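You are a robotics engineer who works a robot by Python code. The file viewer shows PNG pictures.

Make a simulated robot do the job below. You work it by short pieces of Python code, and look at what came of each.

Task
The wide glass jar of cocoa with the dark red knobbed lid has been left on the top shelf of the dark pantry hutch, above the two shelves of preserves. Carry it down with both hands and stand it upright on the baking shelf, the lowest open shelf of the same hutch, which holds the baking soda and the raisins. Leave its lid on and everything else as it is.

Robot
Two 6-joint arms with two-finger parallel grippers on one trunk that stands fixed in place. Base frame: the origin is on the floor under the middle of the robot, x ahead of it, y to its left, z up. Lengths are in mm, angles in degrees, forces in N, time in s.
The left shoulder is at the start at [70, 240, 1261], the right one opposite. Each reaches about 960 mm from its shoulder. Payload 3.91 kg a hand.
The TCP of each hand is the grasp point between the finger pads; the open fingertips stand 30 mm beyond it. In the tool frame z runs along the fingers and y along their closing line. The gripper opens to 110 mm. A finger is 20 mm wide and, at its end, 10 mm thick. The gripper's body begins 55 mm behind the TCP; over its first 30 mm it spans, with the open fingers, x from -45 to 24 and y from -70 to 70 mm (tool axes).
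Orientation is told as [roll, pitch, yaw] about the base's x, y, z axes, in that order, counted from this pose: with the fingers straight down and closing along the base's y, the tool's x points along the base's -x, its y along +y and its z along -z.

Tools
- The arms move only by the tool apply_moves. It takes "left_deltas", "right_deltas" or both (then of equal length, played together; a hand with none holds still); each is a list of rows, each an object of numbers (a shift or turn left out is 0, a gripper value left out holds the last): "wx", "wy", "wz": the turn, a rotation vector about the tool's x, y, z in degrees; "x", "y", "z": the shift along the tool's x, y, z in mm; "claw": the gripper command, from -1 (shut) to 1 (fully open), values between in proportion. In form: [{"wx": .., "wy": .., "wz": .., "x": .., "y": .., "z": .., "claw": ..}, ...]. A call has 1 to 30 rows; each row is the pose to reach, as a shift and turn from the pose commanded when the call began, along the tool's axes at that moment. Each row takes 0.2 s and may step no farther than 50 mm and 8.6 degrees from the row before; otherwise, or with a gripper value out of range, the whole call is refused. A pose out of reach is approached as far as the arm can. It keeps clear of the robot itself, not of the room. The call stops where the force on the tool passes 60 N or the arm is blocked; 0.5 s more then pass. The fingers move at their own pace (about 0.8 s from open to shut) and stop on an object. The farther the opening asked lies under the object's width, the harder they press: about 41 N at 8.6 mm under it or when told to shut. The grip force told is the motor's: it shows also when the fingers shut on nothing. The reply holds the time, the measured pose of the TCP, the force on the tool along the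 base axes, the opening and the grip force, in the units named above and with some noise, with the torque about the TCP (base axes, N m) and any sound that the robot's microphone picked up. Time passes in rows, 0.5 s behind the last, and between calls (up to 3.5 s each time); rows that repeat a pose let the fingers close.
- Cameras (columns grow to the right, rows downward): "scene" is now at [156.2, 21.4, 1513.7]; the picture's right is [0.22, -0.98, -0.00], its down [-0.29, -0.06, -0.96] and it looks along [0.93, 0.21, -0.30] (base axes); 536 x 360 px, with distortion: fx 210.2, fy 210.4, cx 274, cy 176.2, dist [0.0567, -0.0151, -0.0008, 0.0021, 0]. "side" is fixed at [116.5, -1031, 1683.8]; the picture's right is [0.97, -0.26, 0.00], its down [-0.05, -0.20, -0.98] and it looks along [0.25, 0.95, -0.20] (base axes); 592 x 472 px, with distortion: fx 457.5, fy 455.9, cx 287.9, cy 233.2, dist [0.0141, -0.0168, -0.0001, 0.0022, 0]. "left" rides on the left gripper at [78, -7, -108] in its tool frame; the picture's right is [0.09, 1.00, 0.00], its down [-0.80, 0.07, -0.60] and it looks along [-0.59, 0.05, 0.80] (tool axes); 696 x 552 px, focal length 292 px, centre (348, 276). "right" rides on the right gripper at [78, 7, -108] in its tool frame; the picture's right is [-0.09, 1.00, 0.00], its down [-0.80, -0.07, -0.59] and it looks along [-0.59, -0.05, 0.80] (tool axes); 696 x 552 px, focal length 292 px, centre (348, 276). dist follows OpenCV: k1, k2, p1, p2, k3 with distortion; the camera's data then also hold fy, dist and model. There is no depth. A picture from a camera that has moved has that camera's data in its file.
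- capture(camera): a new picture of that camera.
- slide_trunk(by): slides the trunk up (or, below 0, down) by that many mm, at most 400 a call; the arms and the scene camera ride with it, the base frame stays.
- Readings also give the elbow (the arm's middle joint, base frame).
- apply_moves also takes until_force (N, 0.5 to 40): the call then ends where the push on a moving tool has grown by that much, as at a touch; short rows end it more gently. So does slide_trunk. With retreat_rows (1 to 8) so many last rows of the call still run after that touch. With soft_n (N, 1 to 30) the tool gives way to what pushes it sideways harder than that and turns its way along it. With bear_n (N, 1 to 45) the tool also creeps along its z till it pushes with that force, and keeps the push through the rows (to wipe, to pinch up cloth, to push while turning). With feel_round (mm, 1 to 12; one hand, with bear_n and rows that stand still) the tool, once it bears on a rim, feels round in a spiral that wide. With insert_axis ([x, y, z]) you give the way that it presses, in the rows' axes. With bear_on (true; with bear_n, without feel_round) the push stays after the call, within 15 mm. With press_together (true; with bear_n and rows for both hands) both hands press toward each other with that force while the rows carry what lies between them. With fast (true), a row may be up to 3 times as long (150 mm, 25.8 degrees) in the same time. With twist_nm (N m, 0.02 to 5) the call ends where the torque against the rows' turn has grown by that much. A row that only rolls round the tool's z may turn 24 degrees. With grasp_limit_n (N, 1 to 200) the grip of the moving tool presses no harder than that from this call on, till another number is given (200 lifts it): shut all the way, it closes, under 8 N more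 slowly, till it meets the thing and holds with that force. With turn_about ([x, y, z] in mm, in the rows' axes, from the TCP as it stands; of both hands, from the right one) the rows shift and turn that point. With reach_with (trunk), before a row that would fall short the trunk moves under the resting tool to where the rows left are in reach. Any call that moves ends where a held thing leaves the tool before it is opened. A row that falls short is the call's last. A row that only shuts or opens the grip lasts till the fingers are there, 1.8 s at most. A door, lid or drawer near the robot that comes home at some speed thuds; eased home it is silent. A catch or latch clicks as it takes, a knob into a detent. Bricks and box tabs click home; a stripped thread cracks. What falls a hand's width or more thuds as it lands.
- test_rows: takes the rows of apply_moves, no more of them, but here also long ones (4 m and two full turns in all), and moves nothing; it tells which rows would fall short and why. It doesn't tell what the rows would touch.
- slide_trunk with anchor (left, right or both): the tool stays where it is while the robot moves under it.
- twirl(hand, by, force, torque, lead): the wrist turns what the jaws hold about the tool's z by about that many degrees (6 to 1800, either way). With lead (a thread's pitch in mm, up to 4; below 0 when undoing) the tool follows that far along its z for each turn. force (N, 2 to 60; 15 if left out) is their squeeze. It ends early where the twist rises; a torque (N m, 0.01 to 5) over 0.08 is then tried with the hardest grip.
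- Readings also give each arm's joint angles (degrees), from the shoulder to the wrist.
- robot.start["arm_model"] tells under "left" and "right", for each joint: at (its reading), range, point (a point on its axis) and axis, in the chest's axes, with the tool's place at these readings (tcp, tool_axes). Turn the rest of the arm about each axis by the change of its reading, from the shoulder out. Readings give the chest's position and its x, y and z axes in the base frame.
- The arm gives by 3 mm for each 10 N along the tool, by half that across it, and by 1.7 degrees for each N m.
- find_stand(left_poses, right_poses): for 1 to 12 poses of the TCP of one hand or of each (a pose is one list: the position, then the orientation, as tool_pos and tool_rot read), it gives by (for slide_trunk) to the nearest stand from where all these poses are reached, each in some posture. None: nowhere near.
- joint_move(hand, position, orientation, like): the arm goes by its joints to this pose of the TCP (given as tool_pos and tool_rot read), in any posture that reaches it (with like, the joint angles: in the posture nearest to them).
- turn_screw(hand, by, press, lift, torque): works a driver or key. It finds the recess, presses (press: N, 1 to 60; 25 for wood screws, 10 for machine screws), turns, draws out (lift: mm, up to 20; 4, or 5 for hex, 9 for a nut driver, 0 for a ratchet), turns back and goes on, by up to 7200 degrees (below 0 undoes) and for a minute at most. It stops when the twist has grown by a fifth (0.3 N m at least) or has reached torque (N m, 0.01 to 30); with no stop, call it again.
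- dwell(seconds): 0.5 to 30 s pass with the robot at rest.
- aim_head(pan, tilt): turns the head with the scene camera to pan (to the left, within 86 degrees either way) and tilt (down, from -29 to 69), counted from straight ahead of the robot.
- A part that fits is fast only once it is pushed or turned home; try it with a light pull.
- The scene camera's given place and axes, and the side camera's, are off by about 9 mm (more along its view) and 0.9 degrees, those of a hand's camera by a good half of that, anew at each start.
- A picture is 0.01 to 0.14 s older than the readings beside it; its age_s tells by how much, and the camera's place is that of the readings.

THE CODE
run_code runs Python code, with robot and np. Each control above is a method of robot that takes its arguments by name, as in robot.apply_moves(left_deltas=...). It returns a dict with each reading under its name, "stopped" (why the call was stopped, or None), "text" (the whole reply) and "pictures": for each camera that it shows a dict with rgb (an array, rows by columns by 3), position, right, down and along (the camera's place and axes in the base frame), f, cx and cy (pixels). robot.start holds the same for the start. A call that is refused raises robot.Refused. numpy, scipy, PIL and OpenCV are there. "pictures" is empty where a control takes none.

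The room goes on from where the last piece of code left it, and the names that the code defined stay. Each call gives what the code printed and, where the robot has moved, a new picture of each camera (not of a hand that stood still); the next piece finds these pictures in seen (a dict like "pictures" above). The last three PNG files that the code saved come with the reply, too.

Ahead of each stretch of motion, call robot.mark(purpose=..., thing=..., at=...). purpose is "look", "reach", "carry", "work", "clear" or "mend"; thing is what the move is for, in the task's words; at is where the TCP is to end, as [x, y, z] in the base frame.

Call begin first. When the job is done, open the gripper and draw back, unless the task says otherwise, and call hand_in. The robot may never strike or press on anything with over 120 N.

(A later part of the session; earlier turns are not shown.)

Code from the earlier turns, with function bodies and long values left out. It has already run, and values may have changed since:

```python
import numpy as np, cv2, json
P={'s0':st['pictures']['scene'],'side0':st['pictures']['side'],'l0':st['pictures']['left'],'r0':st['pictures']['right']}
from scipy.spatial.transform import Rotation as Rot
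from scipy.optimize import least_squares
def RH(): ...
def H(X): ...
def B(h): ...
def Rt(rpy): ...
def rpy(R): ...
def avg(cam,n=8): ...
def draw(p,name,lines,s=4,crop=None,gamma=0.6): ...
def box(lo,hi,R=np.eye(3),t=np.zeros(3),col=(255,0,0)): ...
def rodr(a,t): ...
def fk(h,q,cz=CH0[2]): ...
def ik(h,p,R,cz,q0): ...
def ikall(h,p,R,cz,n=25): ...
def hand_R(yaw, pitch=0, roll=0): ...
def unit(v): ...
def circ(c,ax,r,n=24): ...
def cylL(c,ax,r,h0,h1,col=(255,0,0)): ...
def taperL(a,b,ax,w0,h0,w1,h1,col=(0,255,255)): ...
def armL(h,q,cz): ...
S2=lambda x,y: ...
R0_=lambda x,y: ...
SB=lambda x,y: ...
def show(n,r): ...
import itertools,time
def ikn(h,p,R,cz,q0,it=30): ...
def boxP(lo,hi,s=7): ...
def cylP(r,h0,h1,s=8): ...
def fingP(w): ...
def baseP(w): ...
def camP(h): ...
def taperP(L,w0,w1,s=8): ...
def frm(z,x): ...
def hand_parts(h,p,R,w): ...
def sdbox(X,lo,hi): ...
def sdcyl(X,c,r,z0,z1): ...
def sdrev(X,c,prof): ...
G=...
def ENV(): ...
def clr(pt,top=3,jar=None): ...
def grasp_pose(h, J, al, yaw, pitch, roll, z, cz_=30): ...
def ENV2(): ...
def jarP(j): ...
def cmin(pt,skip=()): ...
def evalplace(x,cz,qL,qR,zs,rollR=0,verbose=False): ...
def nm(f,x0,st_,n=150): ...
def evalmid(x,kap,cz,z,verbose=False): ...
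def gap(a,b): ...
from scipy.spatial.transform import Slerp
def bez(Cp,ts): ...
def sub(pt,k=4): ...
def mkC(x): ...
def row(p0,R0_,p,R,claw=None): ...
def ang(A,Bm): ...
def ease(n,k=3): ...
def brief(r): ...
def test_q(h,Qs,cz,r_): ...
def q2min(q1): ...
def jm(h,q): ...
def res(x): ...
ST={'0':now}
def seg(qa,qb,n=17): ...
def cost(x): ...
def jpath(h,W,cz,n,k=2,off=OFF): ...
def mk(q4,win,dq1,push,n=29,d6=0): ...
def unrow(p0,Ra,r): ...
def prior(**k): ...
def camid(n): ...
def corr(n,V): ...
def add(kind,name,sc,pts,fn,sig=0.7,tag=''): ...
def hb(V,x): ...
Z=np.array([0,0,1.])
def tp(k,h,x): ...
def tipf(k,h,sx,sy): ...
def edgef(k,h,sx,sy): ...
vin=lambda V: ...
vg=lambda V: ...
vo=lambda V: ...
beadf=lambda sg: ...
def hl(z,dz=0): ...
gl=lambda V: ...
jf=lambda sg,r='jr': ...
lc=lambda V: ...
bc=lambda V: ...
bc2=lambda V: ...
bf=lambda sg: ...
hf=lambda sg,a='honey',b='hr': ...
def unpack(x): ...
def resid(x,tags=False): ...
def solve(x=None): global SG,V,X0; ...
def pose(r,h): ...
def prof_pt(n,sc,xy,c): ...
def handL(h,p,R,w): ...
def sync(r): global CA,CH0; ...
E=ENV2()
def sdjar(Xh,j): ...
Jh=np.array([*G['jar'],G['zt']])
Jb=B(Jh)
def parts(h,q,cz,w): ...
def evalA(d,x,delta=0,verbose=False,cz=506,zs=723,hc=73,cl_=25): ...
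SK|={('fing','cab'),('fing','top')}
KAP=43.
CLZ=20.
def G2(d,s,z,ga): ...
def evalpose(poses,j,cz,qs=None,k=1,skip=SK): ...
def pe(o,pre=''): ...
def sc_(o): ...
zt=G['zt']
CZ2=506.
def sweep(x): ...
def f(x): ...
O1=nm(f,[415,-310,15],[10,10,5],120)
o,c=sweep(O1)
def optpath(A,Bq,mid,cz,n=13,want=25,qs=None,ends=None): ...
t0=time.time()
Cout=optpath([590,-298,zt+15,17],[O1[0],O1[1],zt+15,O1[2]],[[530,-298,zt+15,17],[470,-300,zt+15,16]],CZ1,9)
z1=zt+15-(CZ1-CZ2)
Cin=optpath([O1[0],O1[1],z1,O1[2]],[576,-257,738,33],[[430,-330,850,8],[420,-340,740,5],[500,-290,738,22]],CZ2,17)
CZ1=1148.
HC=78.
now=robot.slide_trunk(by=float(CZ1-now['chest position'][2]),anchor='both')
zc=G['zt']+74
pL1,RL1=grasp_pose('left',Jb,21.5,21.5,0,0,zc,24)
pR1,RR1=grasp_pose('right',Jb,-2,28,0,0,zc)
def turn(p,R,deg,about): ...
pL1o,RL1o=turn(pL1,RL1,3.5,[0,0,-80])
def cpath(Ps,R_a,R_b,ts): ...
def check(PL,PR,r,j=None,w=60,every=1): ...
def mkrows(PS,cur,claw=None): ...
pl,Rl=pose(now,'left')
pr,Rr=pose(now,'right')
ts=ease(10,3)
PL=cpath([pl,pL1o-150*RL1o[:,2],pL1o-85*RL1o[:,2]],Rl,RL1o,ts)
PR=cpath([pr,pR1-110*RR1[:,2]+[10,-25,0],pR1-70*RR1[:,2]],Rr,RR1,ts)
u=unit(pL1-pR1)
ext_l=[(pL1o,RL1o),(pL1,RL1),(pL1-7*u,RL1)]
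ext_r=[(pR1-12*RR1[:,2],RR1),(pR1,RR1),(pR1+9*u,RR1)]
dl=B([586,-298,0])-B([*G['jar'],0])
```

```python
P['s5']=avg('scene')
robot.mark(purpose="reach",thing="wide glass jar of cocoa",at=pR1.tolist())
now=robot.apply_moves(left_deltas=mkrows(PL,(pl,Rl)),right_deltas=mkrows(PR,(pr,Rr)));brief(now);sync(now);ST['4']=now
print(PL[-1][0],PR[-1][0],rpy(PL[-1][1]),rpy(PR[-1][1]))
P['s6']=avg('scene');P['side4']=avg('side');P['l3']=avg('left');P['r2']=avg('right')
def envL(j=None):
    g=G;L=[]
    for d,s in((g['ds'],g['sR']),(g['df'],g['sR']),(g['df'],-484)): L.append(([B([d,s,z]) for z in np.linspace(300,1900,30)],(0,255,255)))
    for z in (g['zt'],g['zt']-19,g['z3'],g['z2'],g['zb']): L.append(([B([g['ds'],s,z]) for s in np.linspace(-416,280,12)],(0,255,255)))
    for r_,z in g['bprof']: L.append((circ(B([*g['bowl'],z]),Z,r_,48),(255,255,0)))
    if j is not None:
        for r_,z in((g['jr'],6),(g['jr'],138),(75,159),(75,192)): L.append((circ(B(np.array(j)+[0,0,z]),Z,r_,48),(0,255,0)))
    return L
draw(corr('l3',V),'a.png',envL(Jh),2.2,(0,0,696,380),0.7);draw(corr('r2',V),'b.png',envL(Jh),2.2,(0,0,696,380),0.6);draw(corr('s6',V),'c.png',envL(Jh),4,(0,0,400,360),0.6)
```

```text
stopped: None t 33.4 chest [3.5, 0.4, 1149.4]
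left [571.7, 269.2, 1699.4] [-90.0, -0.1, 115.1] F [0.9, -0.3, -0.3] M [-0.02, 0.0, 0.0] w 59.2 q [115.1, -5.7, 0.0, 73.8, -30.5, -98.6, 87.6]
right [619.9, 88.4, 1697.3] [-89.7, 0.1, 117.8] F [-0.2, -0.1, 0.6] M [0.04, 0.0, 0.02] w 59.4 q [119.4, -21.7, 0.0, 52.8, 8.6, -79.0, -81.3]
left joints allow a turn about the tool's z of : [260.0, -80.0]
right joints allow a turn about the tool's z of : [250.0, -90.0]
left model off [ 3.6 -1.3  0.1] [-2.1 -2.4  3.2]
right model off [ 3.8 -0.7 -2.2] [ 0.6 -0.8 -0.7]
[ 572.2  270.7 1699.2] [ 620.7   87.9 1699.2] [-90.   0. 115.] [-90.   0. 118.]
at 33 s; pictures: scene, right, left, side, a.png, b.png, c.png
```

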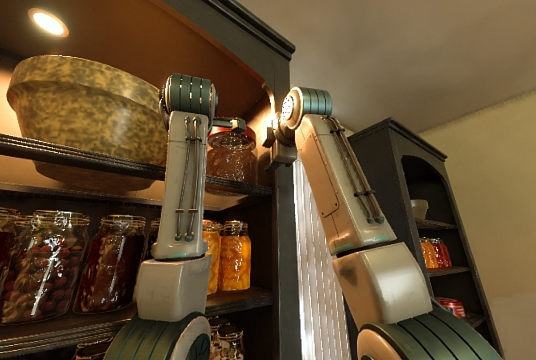

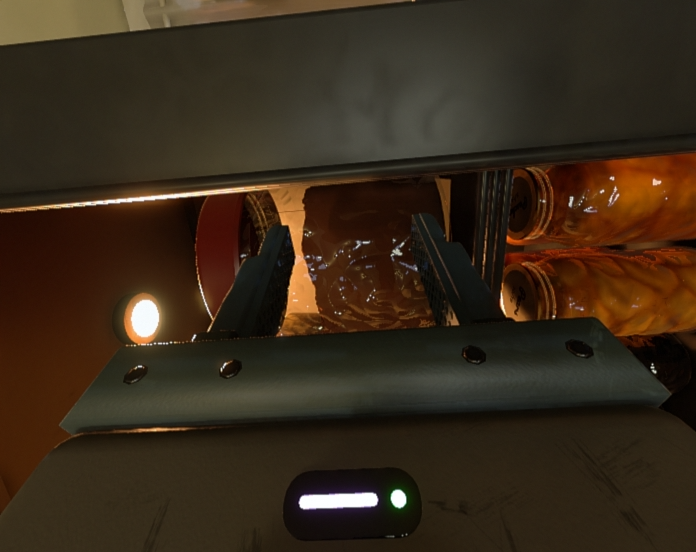

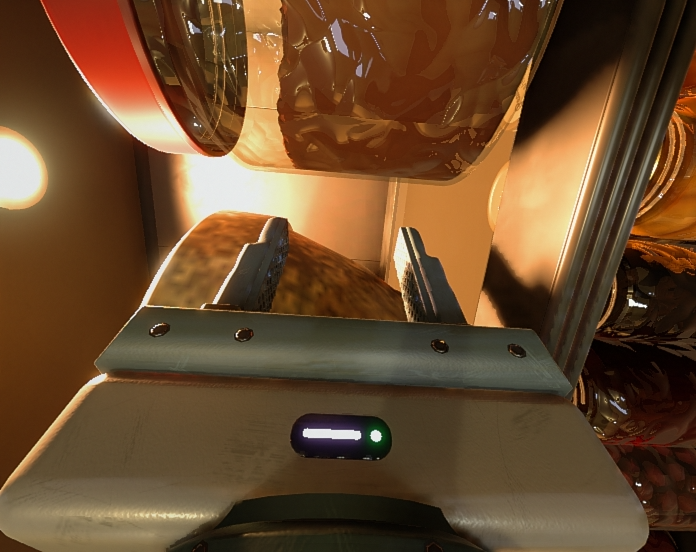

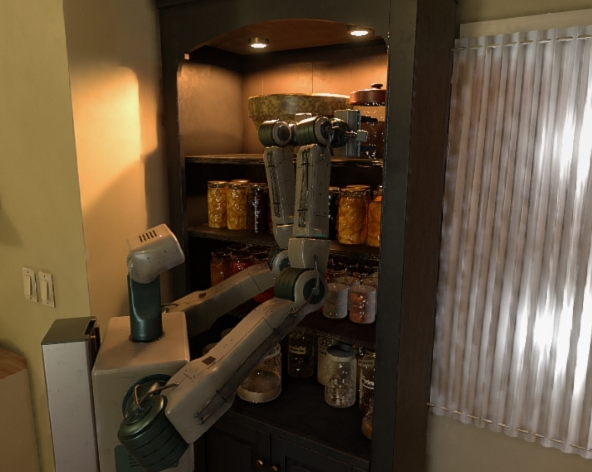

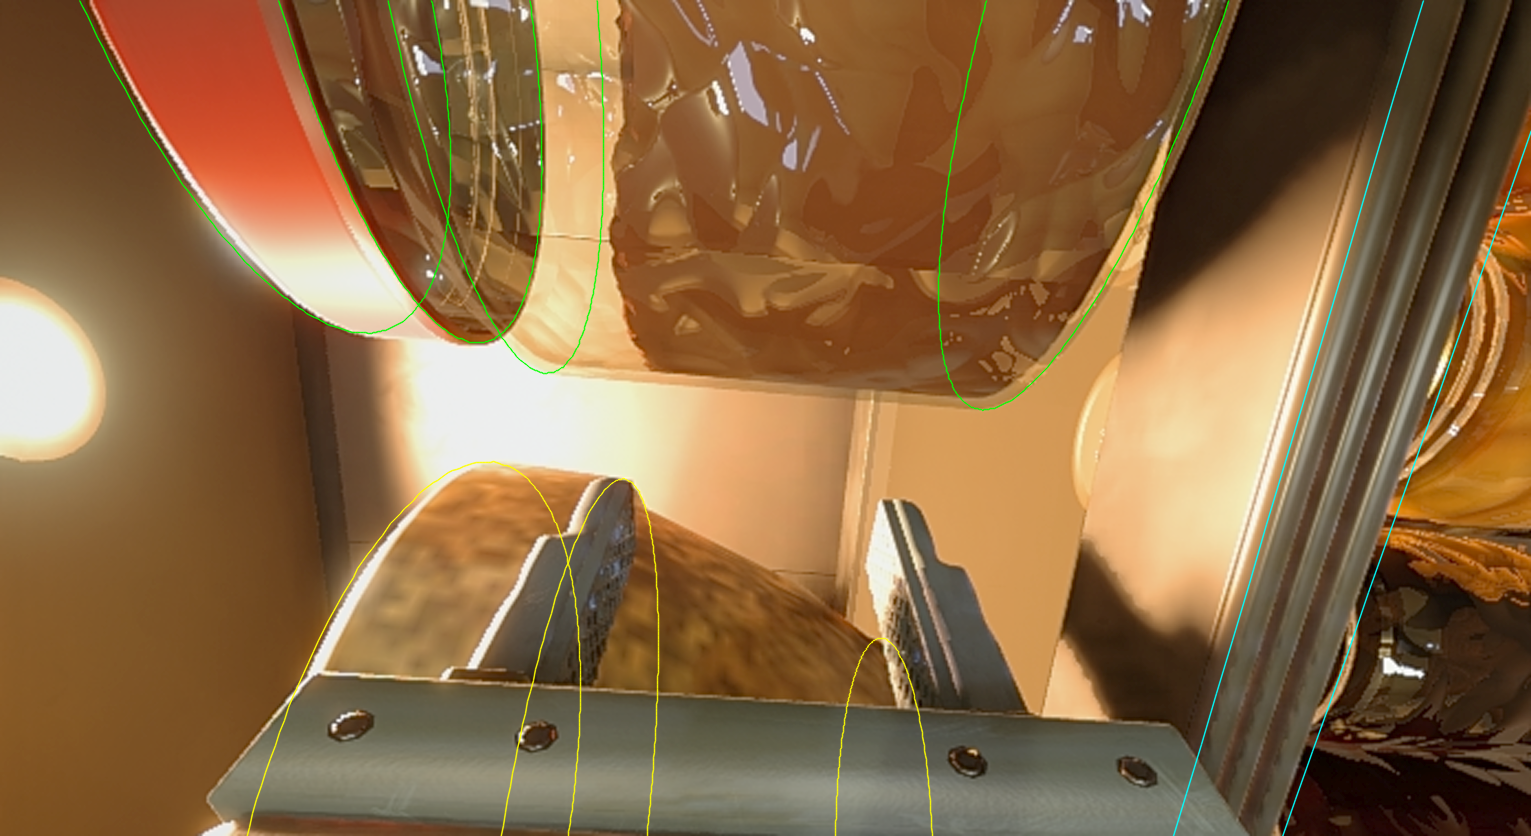

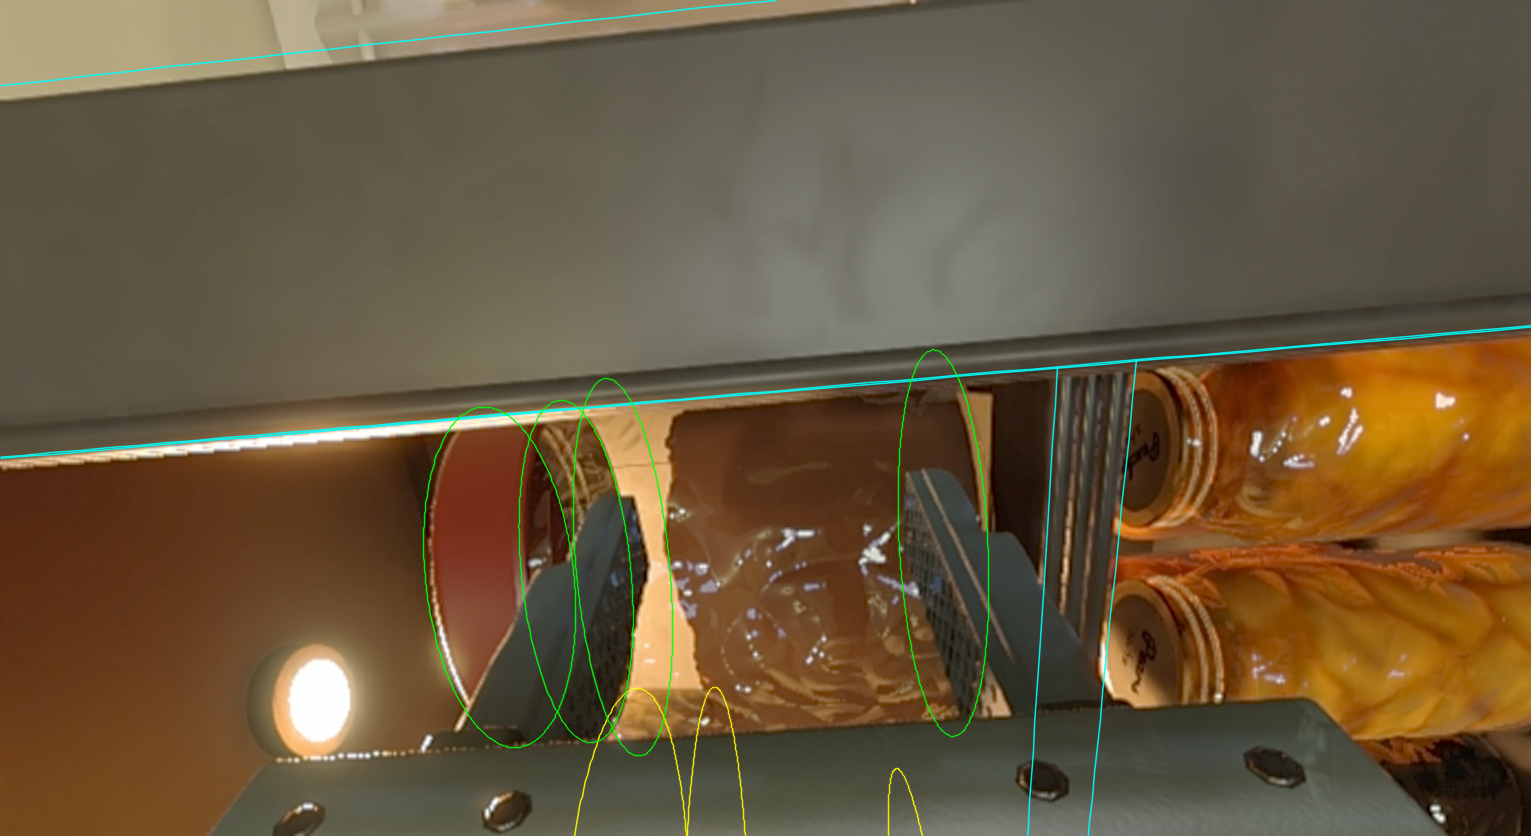

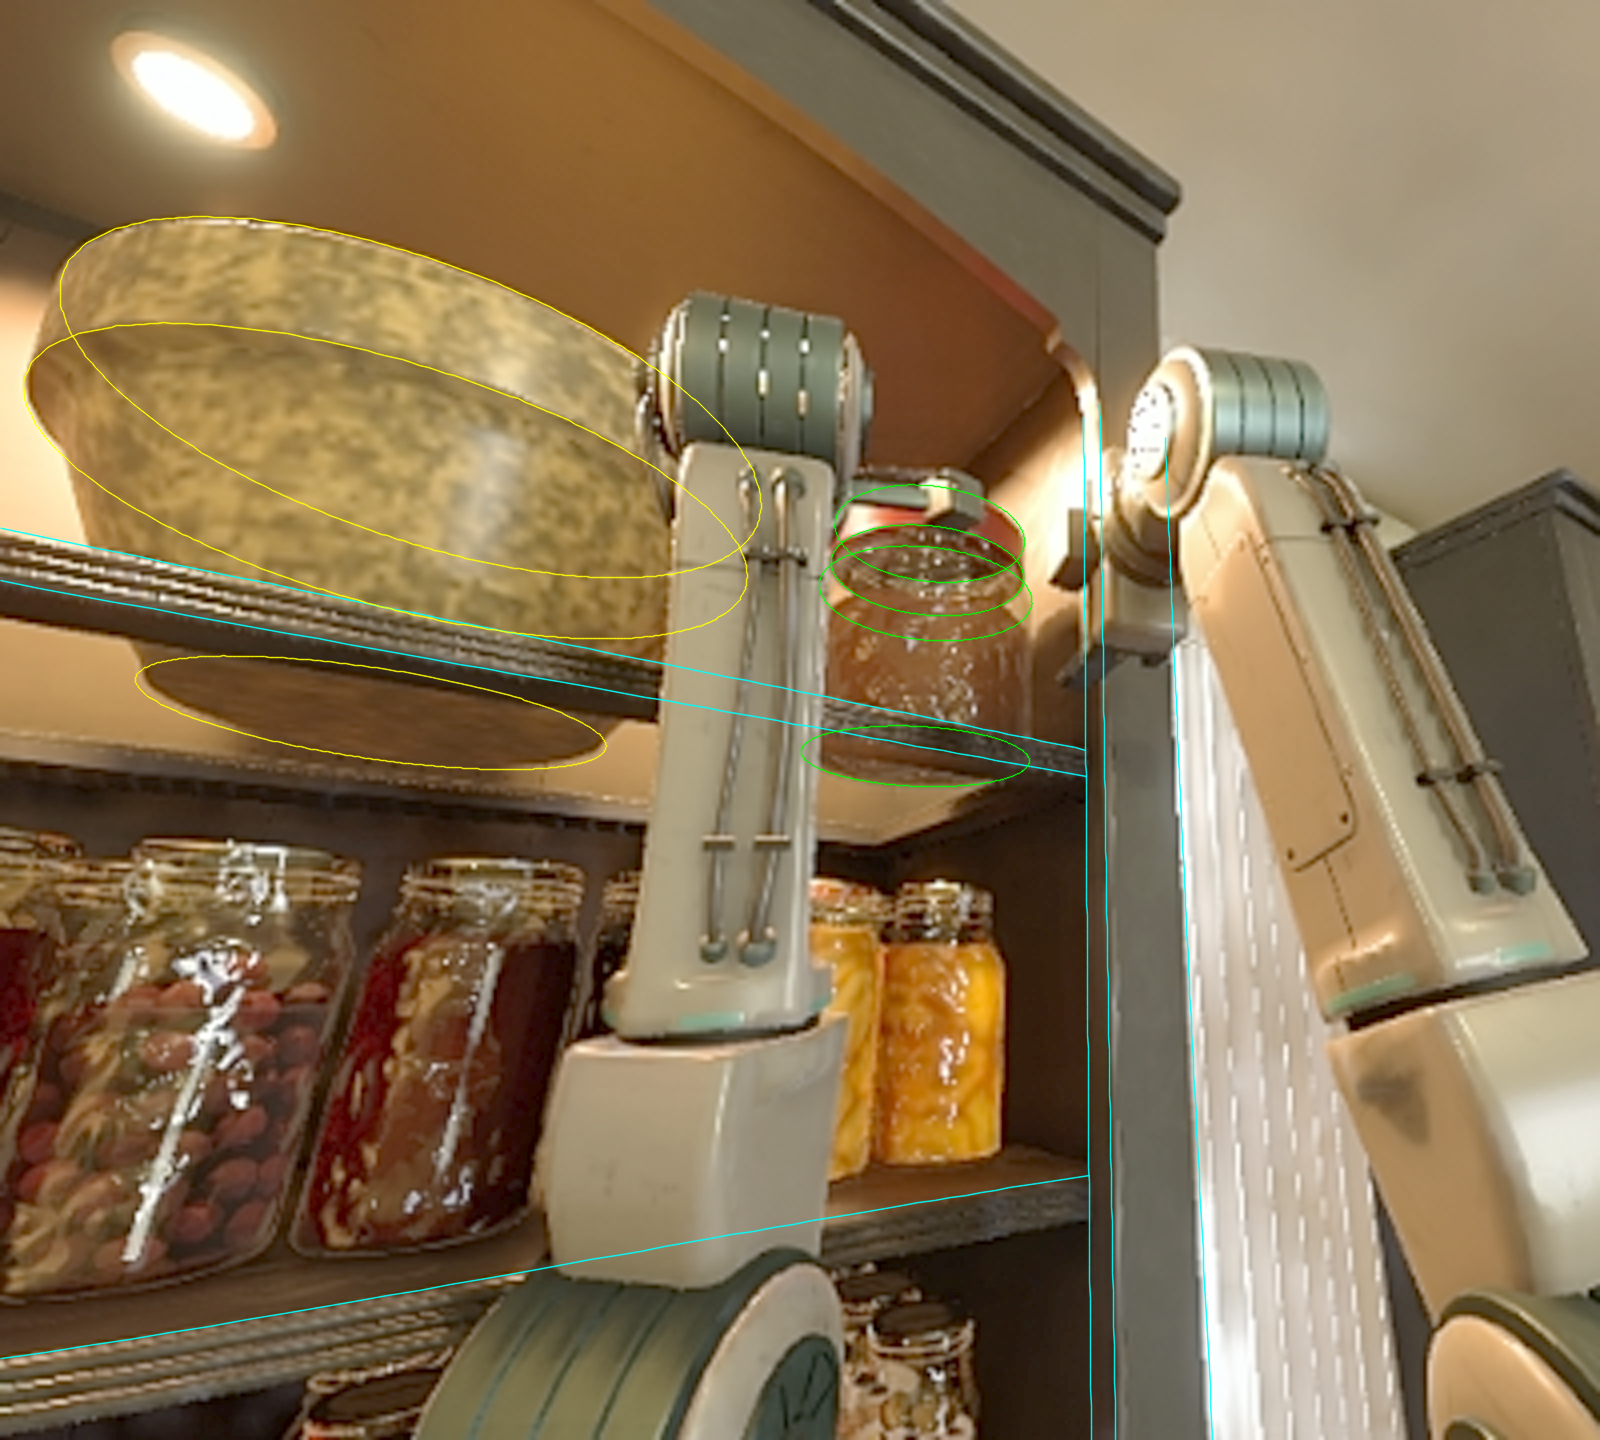

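```python
G['sR']=-414.;G['z3']=1364;E=ENV2()
CMD={'left':PL[-1],'right':PR[-1]}
pR1,RR1=grasp_pose('right',Jb,-3,28,0,0,zc+1)
ts=ease(9,2)
PL=[(CMD['left'][0]+(pL1o-CMD['left'][0])*t,RL1o) for t in ts]+[turn(pL1,RL1,a,[0,0,-80]) for a in (2.3,1.2)]
ts=ease(11,2);pe_=pR1-4*RR1[:,2]
PR=[(CMD['right'][0]+(pe_-CMD['right'][0])*t,RR1) for t in ts]
check(PL,PR,now,Jh,every=2)
def go(PL,PR,test=True,**kw):
    global now
    a={}
    if PL is not None: a['left_deltas']=mkrows(PL,CMD['left'],kw.pop('clawL',None))
    if PR is not None: a['right_deltas']=mkrows(PR,CMD['right'],kw.pop('clawR',None))
    if test:
        t=robot.test_rows(**a)['text']
        if 'every row' not in t: print('NOT MOVED:',t);return False
    now=robot.apply_moves(**a,**kw);brief(now)
    if not now['stopped']:
        if PL is not None: CMD['left']=PL[-1]
        if PR is not None: CMD['right']=PR[-1]
    for h in CMD: print(h,'measured - planned',pose(now,h)[0]-CMD[h][0],round(ang(pose(now,h)[1],CMD[h][1]),1))
    return not now['stopped']
robot.mark(purpose="reach",thing="wide glass jar of cocoa",at=pR1.tolist())
ok=go(PL,PR,until_force=7)
def views(j,n=3):
    for k,c in(('lx','left'),('rx','right'),('sx','scene')): P[k]=avg(c,n)
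    draw(corr('lx',V),'a.png',envL(j),2,(0,0,696,380),0.7);draw(corr('rx',V),'b.png',envL(j),2,(0,0,696,380),0.6)
views(Jh)
```

```text
0 L [(14.0, 'body', 'top'), (30.0, 'fing', 'top')] R [(16.3, 'fing', 'stileR'), (37.4, 'fing', 'top')] (42.4, 'cam', 'motor') jm 16.9 1.5 q4 52 0.0
2 L [(14.0, 'body', 'top'), (18.9, 'fing', 'JAR')] R [(12.9, 'fing', 'stileR'), (34.5, 'fing', 'top')] (41.5, 'cam', 'motor') jm 18.6 1.4 q4 49 0.0
4 L [(9.6, 'fing', 'JAR'), (14.0, 'body', 'top')] R [(9.6, 'fing', 'stileR'), (26.4, 'fing', 'JAR')] (40.7, 'cam', 'motor') jm 19.8 1.4 q4 45 0.0
6 L [(6.2, 'fing', 'JAR'), (14.0, 'body', 'top')] R [(9.7, 'fing', 'stileR'), (15.9, 'fing', 'JAR')] (39.7, 'cam', 'motor') jm 20.9 1.4 q4 41 0.0
8 L [(6.2, 'fing', 'JAR'), (13.6, 'fore', 'sh3')] R [(6.4, 'fing', 'JAR'), (8.8, 'fing', 'stileR')] (38.8, 'cam', 'motor') jm 21.4 1.4 q4 35 0.0
10 L [(2.2, 'fing', 'JAR'), (11.6, 'fore', 'sh3')] R [(2.1, 'fing', 'JAR'), (9.0, 'fing', 'stileR')] (39.7, 'cam', 'motor') jm 21.8 1.4 q4 32 0.0
stopped: None t 37.9 chest [3.4, 0.9, 1150.5]
left [651.0, 302.5, 1698.4] [-90.2, 0.1, 112.9] F [0.7, 0.0, 0.5] M [0.0, 0.0, 0.0] w 59.2 q [115.0, -1.3, 0.0, 62.3, -24.1, -87.3, 91.8]
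right [678.6, 120.7, 1699.0] [-89.7, 0.2, 117.8] F [0.4, 1.4, 0.2] M [0.0, 0.01, -0.02] w 59.4 q [126.0, -21.8, 0.0, 31.7, 10.7, -63.9, -82.2]
left joints allow a turn about the tool's z of : [260.0, -80.0]
right joints allow a turn about the tool's z of : [250.0, -90.0]
left measured - planned [ 0.5 -1.2 -0.8] 0.3
right measured - planned [ 1.1  1.8 -1.2] 0.4
at 38 s; pictures: scene, right, left, side, a.png, b.png
```

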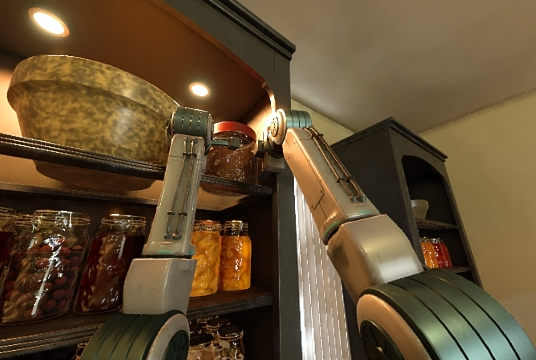

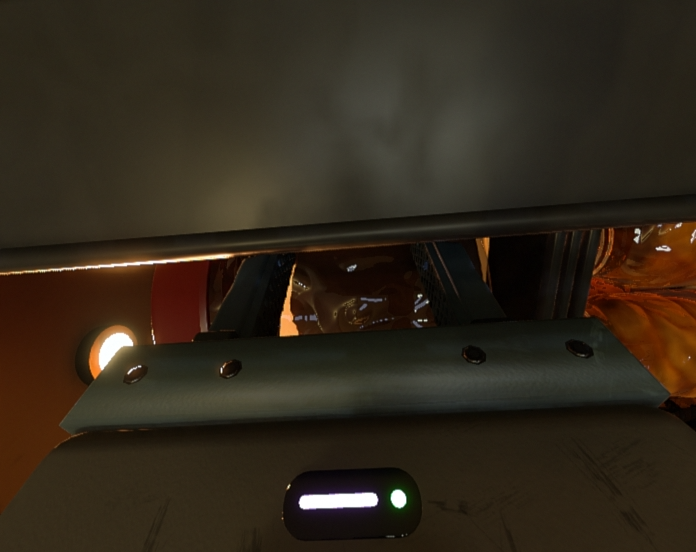

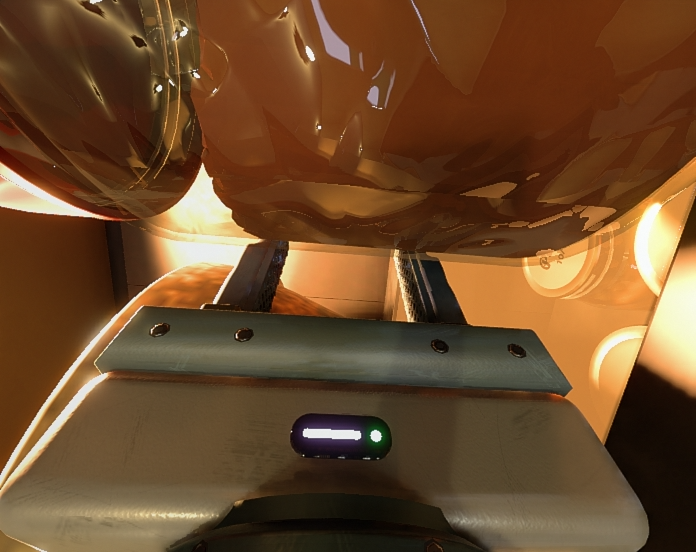

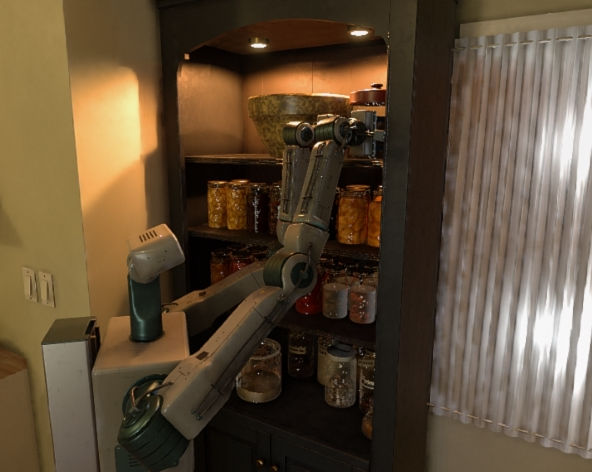

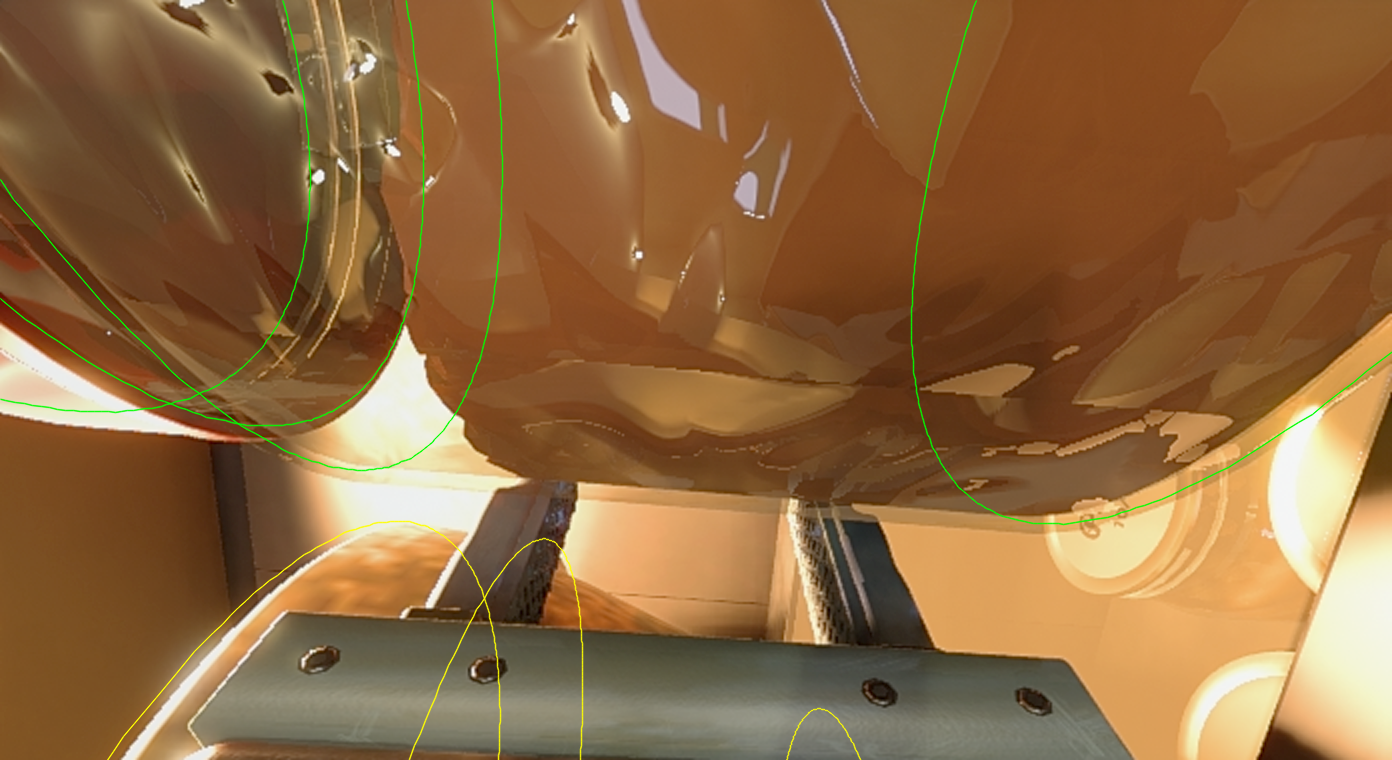

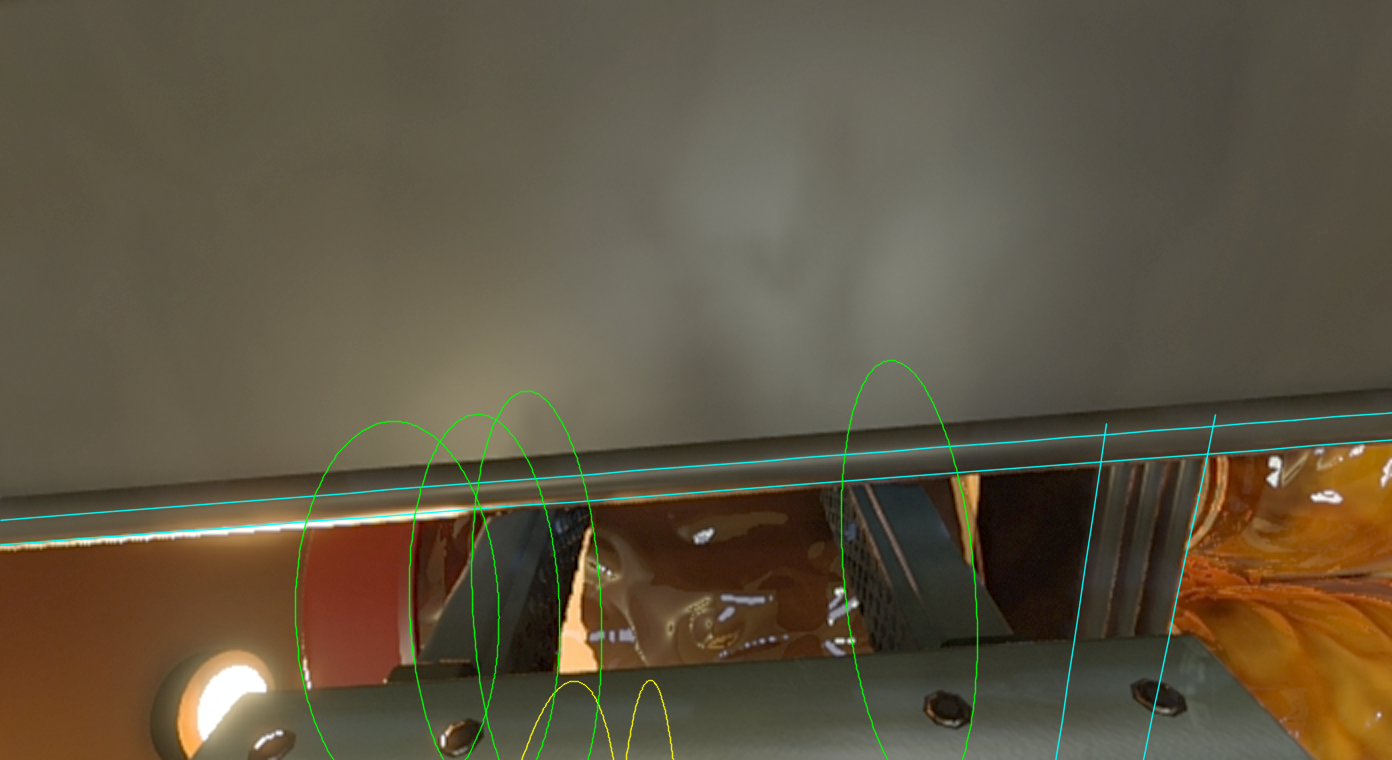

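```python
def about(Jc):
    p,R=pose(now,'right');return (R.T@(Jc-p)).tolist()
Jc=np.array([Jb[0],Jb[1],zc])
ST['5']=now;P['l4']=P['lx']
robot.mark(purpose="reach",thing="wide glass jar of cocoa",at=pR1.tolist())
Z0=dict(x=0.,y=0.,z=0.)
now=robot.apply_moves(left_deltas=[Z0]*6,right_deltas=[Z0]*6,press_together=True,bear_n=32,turn_about=about(Jc));brief(now);ST['6']=now
for h in CMD: print(h,'measured - planned',pose(now,h)[0]-CMD[h][0],round(ang(pose(now,h)[1],CMD[h][1]),1))
print(now['text'])
views(Jh)
```

```text
stopped: None t 39.2 chest [3.1, 1.4, 1150.5]
left [651.3, 300.7, 1698.3] [-90.2, 0.6, 115.5] F [-5.4, 32.0, -1.9] M [-0.09, -0.08, 0.93] w 59.8 q [115.1, -2.3, 0.0, 61.5, -27.6, -87.0, 93.0]
right [677.8, 124.7, 1700.4] [-89.9, -0.5, 115.7] F [2.4, -31.1, -0.7] M [0.29, 0.03, -0.77] w 59.4 q [127.2, -22.3, 0.0, 29.4, 8.3, -62.8, -79.9]
left_mean force : [-3.08, 20.93, -1.22]
right_mean force : [2.02, -19.53, -0.5]
left joints allow a turn about the tool's z of : [260.0, -80.0]
right joints allow a turn about the tool's z of : [250.0, -90.0]
left measured - planned [ 0.8 -3.  -0.9] 2.9
right measured - planned [0.3 5.8 0.2] 2.4
clock: 39.2
left_tool_pos: [651.3, 300.7, 1698.3]
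left_tool_rot: [-90.2, 0.6, 115.5]
left_force: [-5.4, 32.0, -1.9]
left_mean force: [-3.08, 20.93, -1.22]
left_moment: [-0.09, -0.08, 0.93]
left_grip_width: 59.8
left_finger_force: 0.7
left_joint angles: [115.1, -2.3, 0.0, 61.5, -27.6, -87.0, 93.0]
left_elbow: [431.4, 223.4, 1341.0]
right_tool_pos: [677.8, 124.7, 1700.4]
right_tool_rot: [-89.9, -0.5, 115.7]
right_force: [2.4, -31.1, -0.7]
right_mean force: [2.02, -19.53, -0.5]
right_moment: [0.29, 0.03, -0.77]
right_grip_width: 59.4
right_finger_force: 0.1
right_joint angles: [127.2, -22.3, 0.0, 29.4, 8.3, -62.8, -79.9]
right_elbow: [359.0, -85.6, 1394.1]
left joints allow a turn about the tool's z of: [260.0, -80.0]
right joints allow a turn about the tool's z of: [250.0, -90.0]
trunk travel left (down, up): [-644.0, 296.0]
chest position: [3.1, 1.4, 1150.5]
chest axes: [[1.0, 0.0, -0.0032], [0.0, 1.0, -0.0014], [0.0032, 0.0014, 1.0]]
head pan, tilt: [7.9, -19.9]
at 39 s; pictures: scene, right, side, a.png, b.png
```

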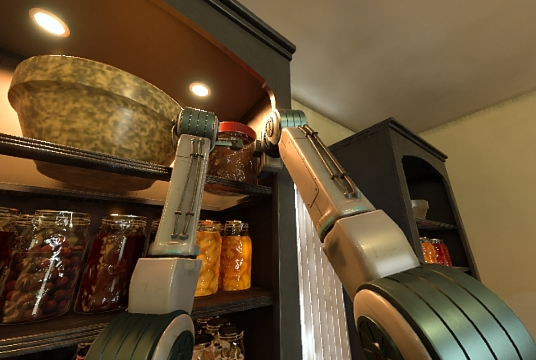

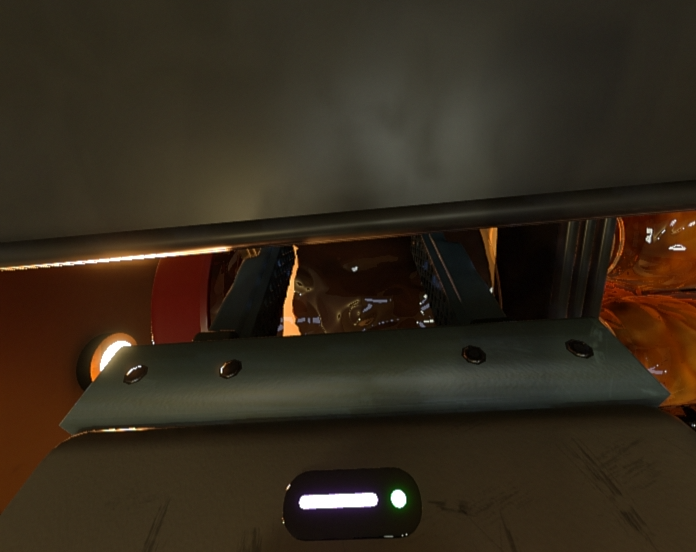

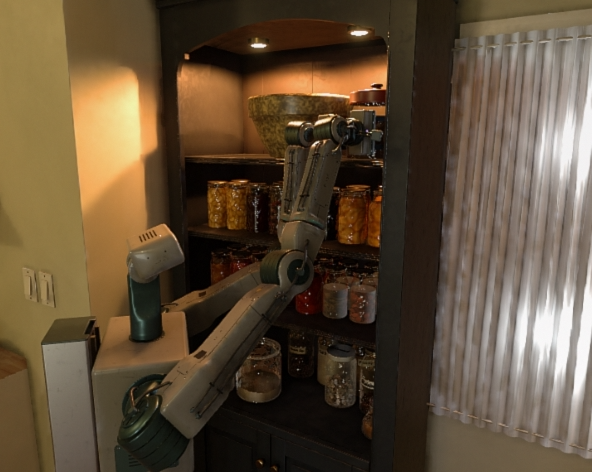

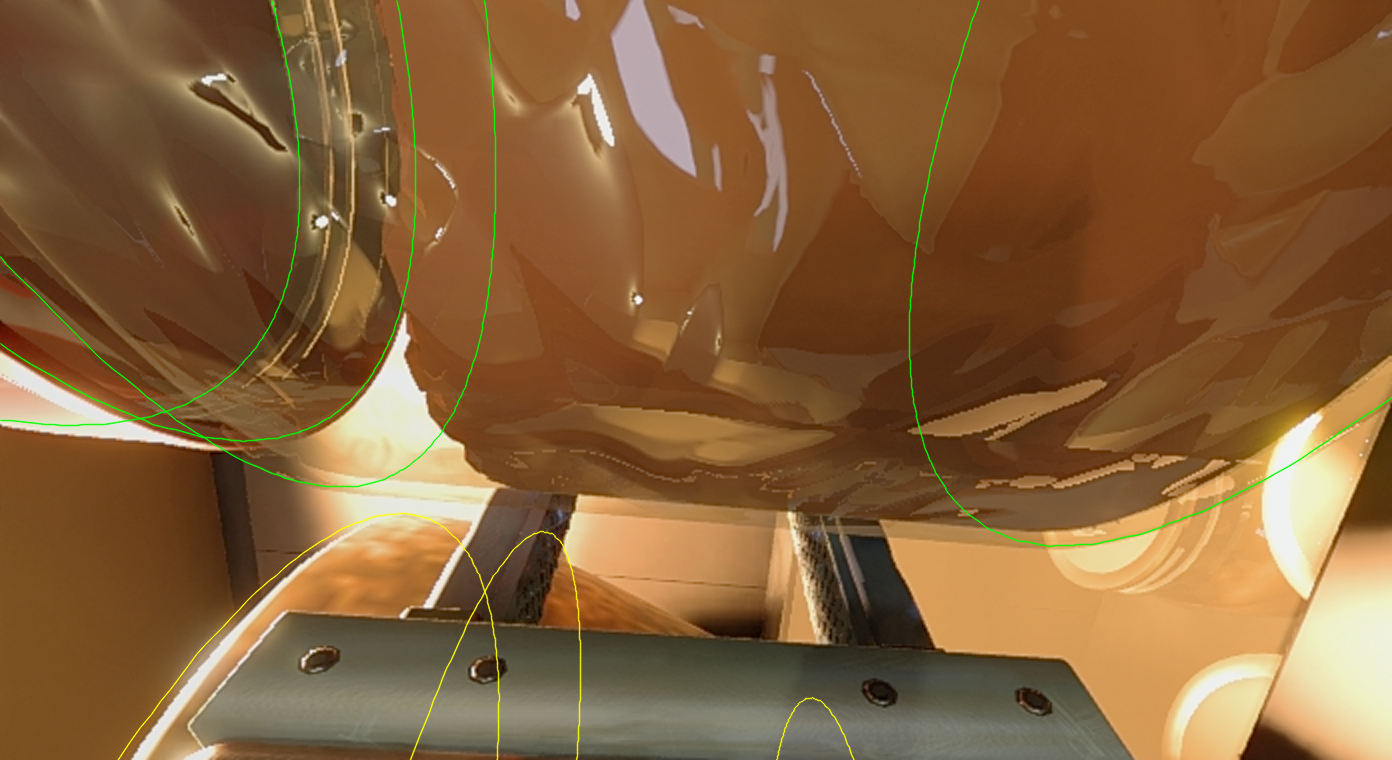

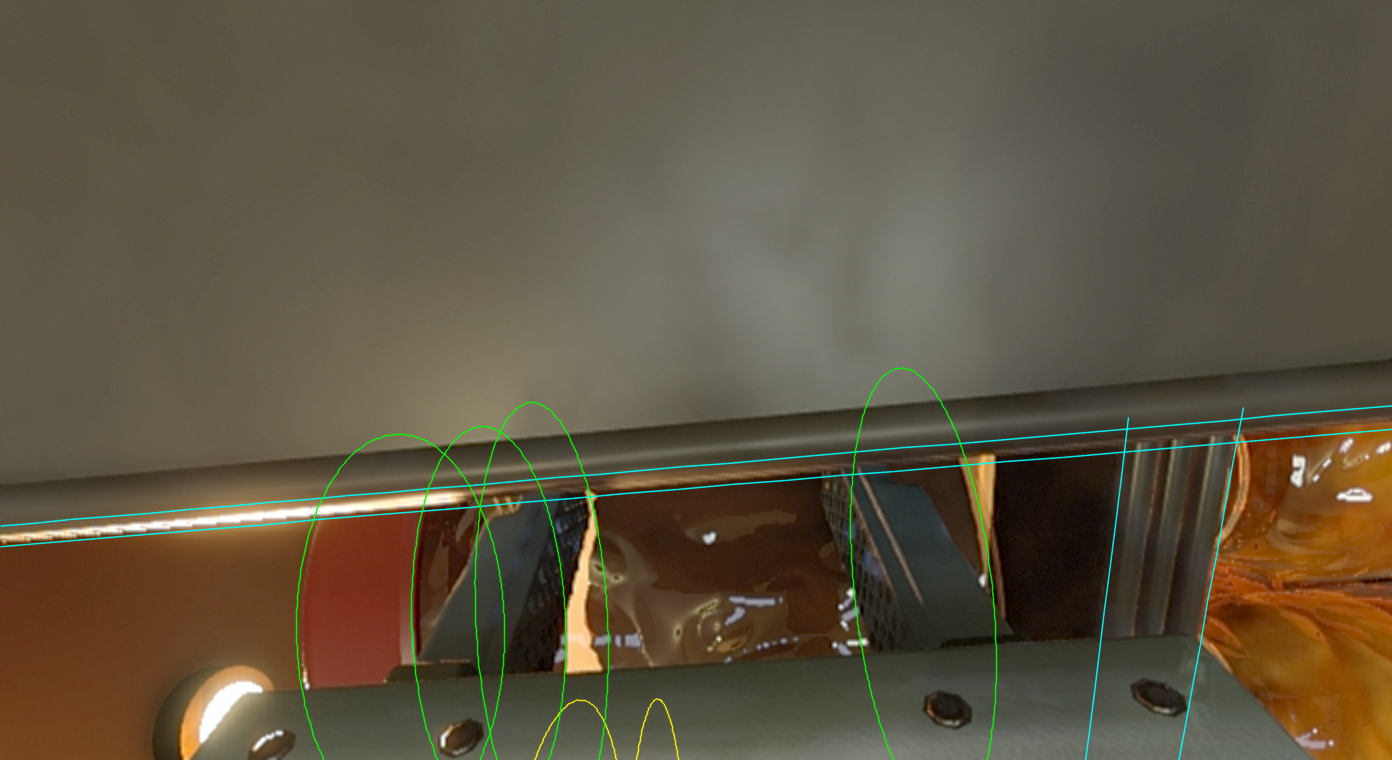

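```python
def Rz(a): return Rot.from_euler('z',a,degrees=True).as_matrix()
def carry_rows(moves):
    out={}
    for h in CMD:
        R=CMD[h][1];rs=[]
        for dv,dg in moves:
            d=R.T@np.array(dv,float);w=R.T@np.array([0,0,dg],float)
            rs.append(dict(x=float(d[0]),y=float(d[1]),z=float(d[2]),wx=float(w[0]),wy=float(w[1]),wz=float(w[2])))
        out[h+'_deltas']=rs
    return out
def carry_poses(moves,Jc,h):
    p,R=pose(now,h);return [(Jc+dv+Rz(dg)@(p-Jc),Rz(dg)@R) for dv,dg in moves]
def carry_test(moves,Jc):
    a={}
    for h in CMD:
        p=pose(now,h)[0];R=CMD[h][1];a[h+'_deltas']=[row(p,R,Jc+dv+Rz(dg)@(p-Jc),Rz(dg)@R) for dv,dg in moves]
    return robot.test_rows(**a)['text']
def carry(moves,Jc,F,**kw):
    global now
    pl_={h:carry_poses(moves,Jc,h)[-1] for h in CMD}
    now=robot.apply_moves(**carry_rows(moves),press_together=True,bear_n=F,turn_about=about(Jc),**kw);brief(now)
    dv,dg=moves[-1]
    if not now['stopped']:
        for h in CMD: CMD[h]=(Jc+dv+Rz(dg)@(CMD[h][0]-Jc),Rz(dg)@CMD[h][1])
    for h in CMD: print(h,'measured - expected',pose(now,h)[0]-pl_[h][0],round(ang(pose(now,h)[1],pl_[h][1]),1))
    print('sum F',np.add(now['left_force'],now['right_force']))
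dl=B([586,-300,0])-B([*G['jar'],0])
moves=[(np.array([0,0,2.5]),0),(np.array([0,0,5.]),0)]+[(dl*t+[0,0,7],4*t) for t in ease(10,3)]
check(carry_poses(moves,Jc,'left'),carry_poses(moves,Jc,'right'),now,every=2)
t=carry_test(moves,Jc);print(t);P['l5']=P['lx']
if 'every row' in t:
    robot.mark(purpose="carry",thing="wide glass jar of cocoa",at=carry_poses(moves,Jc,'right')[-1][0].tolist())
    carry(moves,Jc,32);ST['7']=now
    views([586,-300,zt+5])
```

```text
0 L [(15.0, 'body', 'top'), (17.6, 'fore', 'sh3')] R [(14.1, 'fing', 'stileR'), (21.1, 'body', 'stileR')] (23.4, 'cam', 'motor') jm 20.7 0.6 q4 29 0.0
2 L [(17.6, 'motor', 'bowl'), (19.5, 'body', 'top')] R [(14.3, 'fing', 'stileR'), (22.9, 'body', 'stileR')] (23.4, 'cam', 'motor') jm 20.6 0.8 q4 28 0.0
4 L [(19.5, 'body', 'top'), (21.6, 'motor', 'bowl')] R [(17.6, 'fing', 'stileR'), (33.8, 'body', 'stileR')] (23.4, 'cam', 'motor') jm 19.9 0.7 q4 34 0.0
6 L [(19.5, 'body', 'top'), (22.8, 'fing', 'bowl')] R [(21.8, 'fing', 'stileR'), (40.7, 'fing', 'top')] (23.4, 'cam', 'motor') jm 18.7 0.7 q4 42 0.0
8 L [(19.6, 'body', 'top'), (21.5, 'fing', 'bowl')] R [(31.2, 'fing', 'stileR'), (42.5, 'fing', 'top')] (23.4, 'cam', 'motor') jm 17.5 0.7 q4 48 0.0
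10 L [(19.6, 'body', 'top'), (22.2, 'fing', 'bowl')] R [(38.2, 'fing', 'stileR'), (45.7, 'fing', 'top')] (23.4, 'cam', 'motor') jm 16.7 0.7 q4 52 0.0
11 L [(19.7, 'body', 'top'), (22.5, 'fing', 'bowl')] R [(39.8, 'fing', 'stileR'), (46.6, 'fing', 'top')] (23.4, 'cam', 'motor') jm 16.5 0.7 q4 52 0.0
every row is in reach
stopped: None t 41.8 chest [4.9, 0.3, 1150.2]
left [579.2, 248.1, 1705.6] [-90.2, 0.1, 114.2] F [-4.6, 7.4, 0.0] M [0.0, 0.01, -1.13] w 59.5 q [116.1, -7.3, 0.0, 71.0, -31.0, -97.2, 89.4]
right [616.5, 127.1, 1706.2] [-89.9, 0.0, 123.0] F [4.2, -8.3, -0.4] M [-0.02, -0.04, 0.89] w 59.4 q [122.6, -23.0, 0.0, 46.0, 13.5, -74.0, -81.4]
right hand out of reach, approached as far as the arm can : row 10 (row 10: joint 2 at its end (1 is at the shoulder); short by 7.0 mm and 0.0 degrees)
left joints allow a turn about the tool's z of : [260.0, -80.0]
right joints allow a turn about the tool's z of : [150.0, -90.0]
left measured - expected [ 14.4 -27.6   0.3] 5.3
right measured - expected [13.  25.1 -1.2] 3.3
sum F [-0.4 -0.9 -0.4]
at 42 s; pictures: scene, right, left, side, a.png, b.png
```

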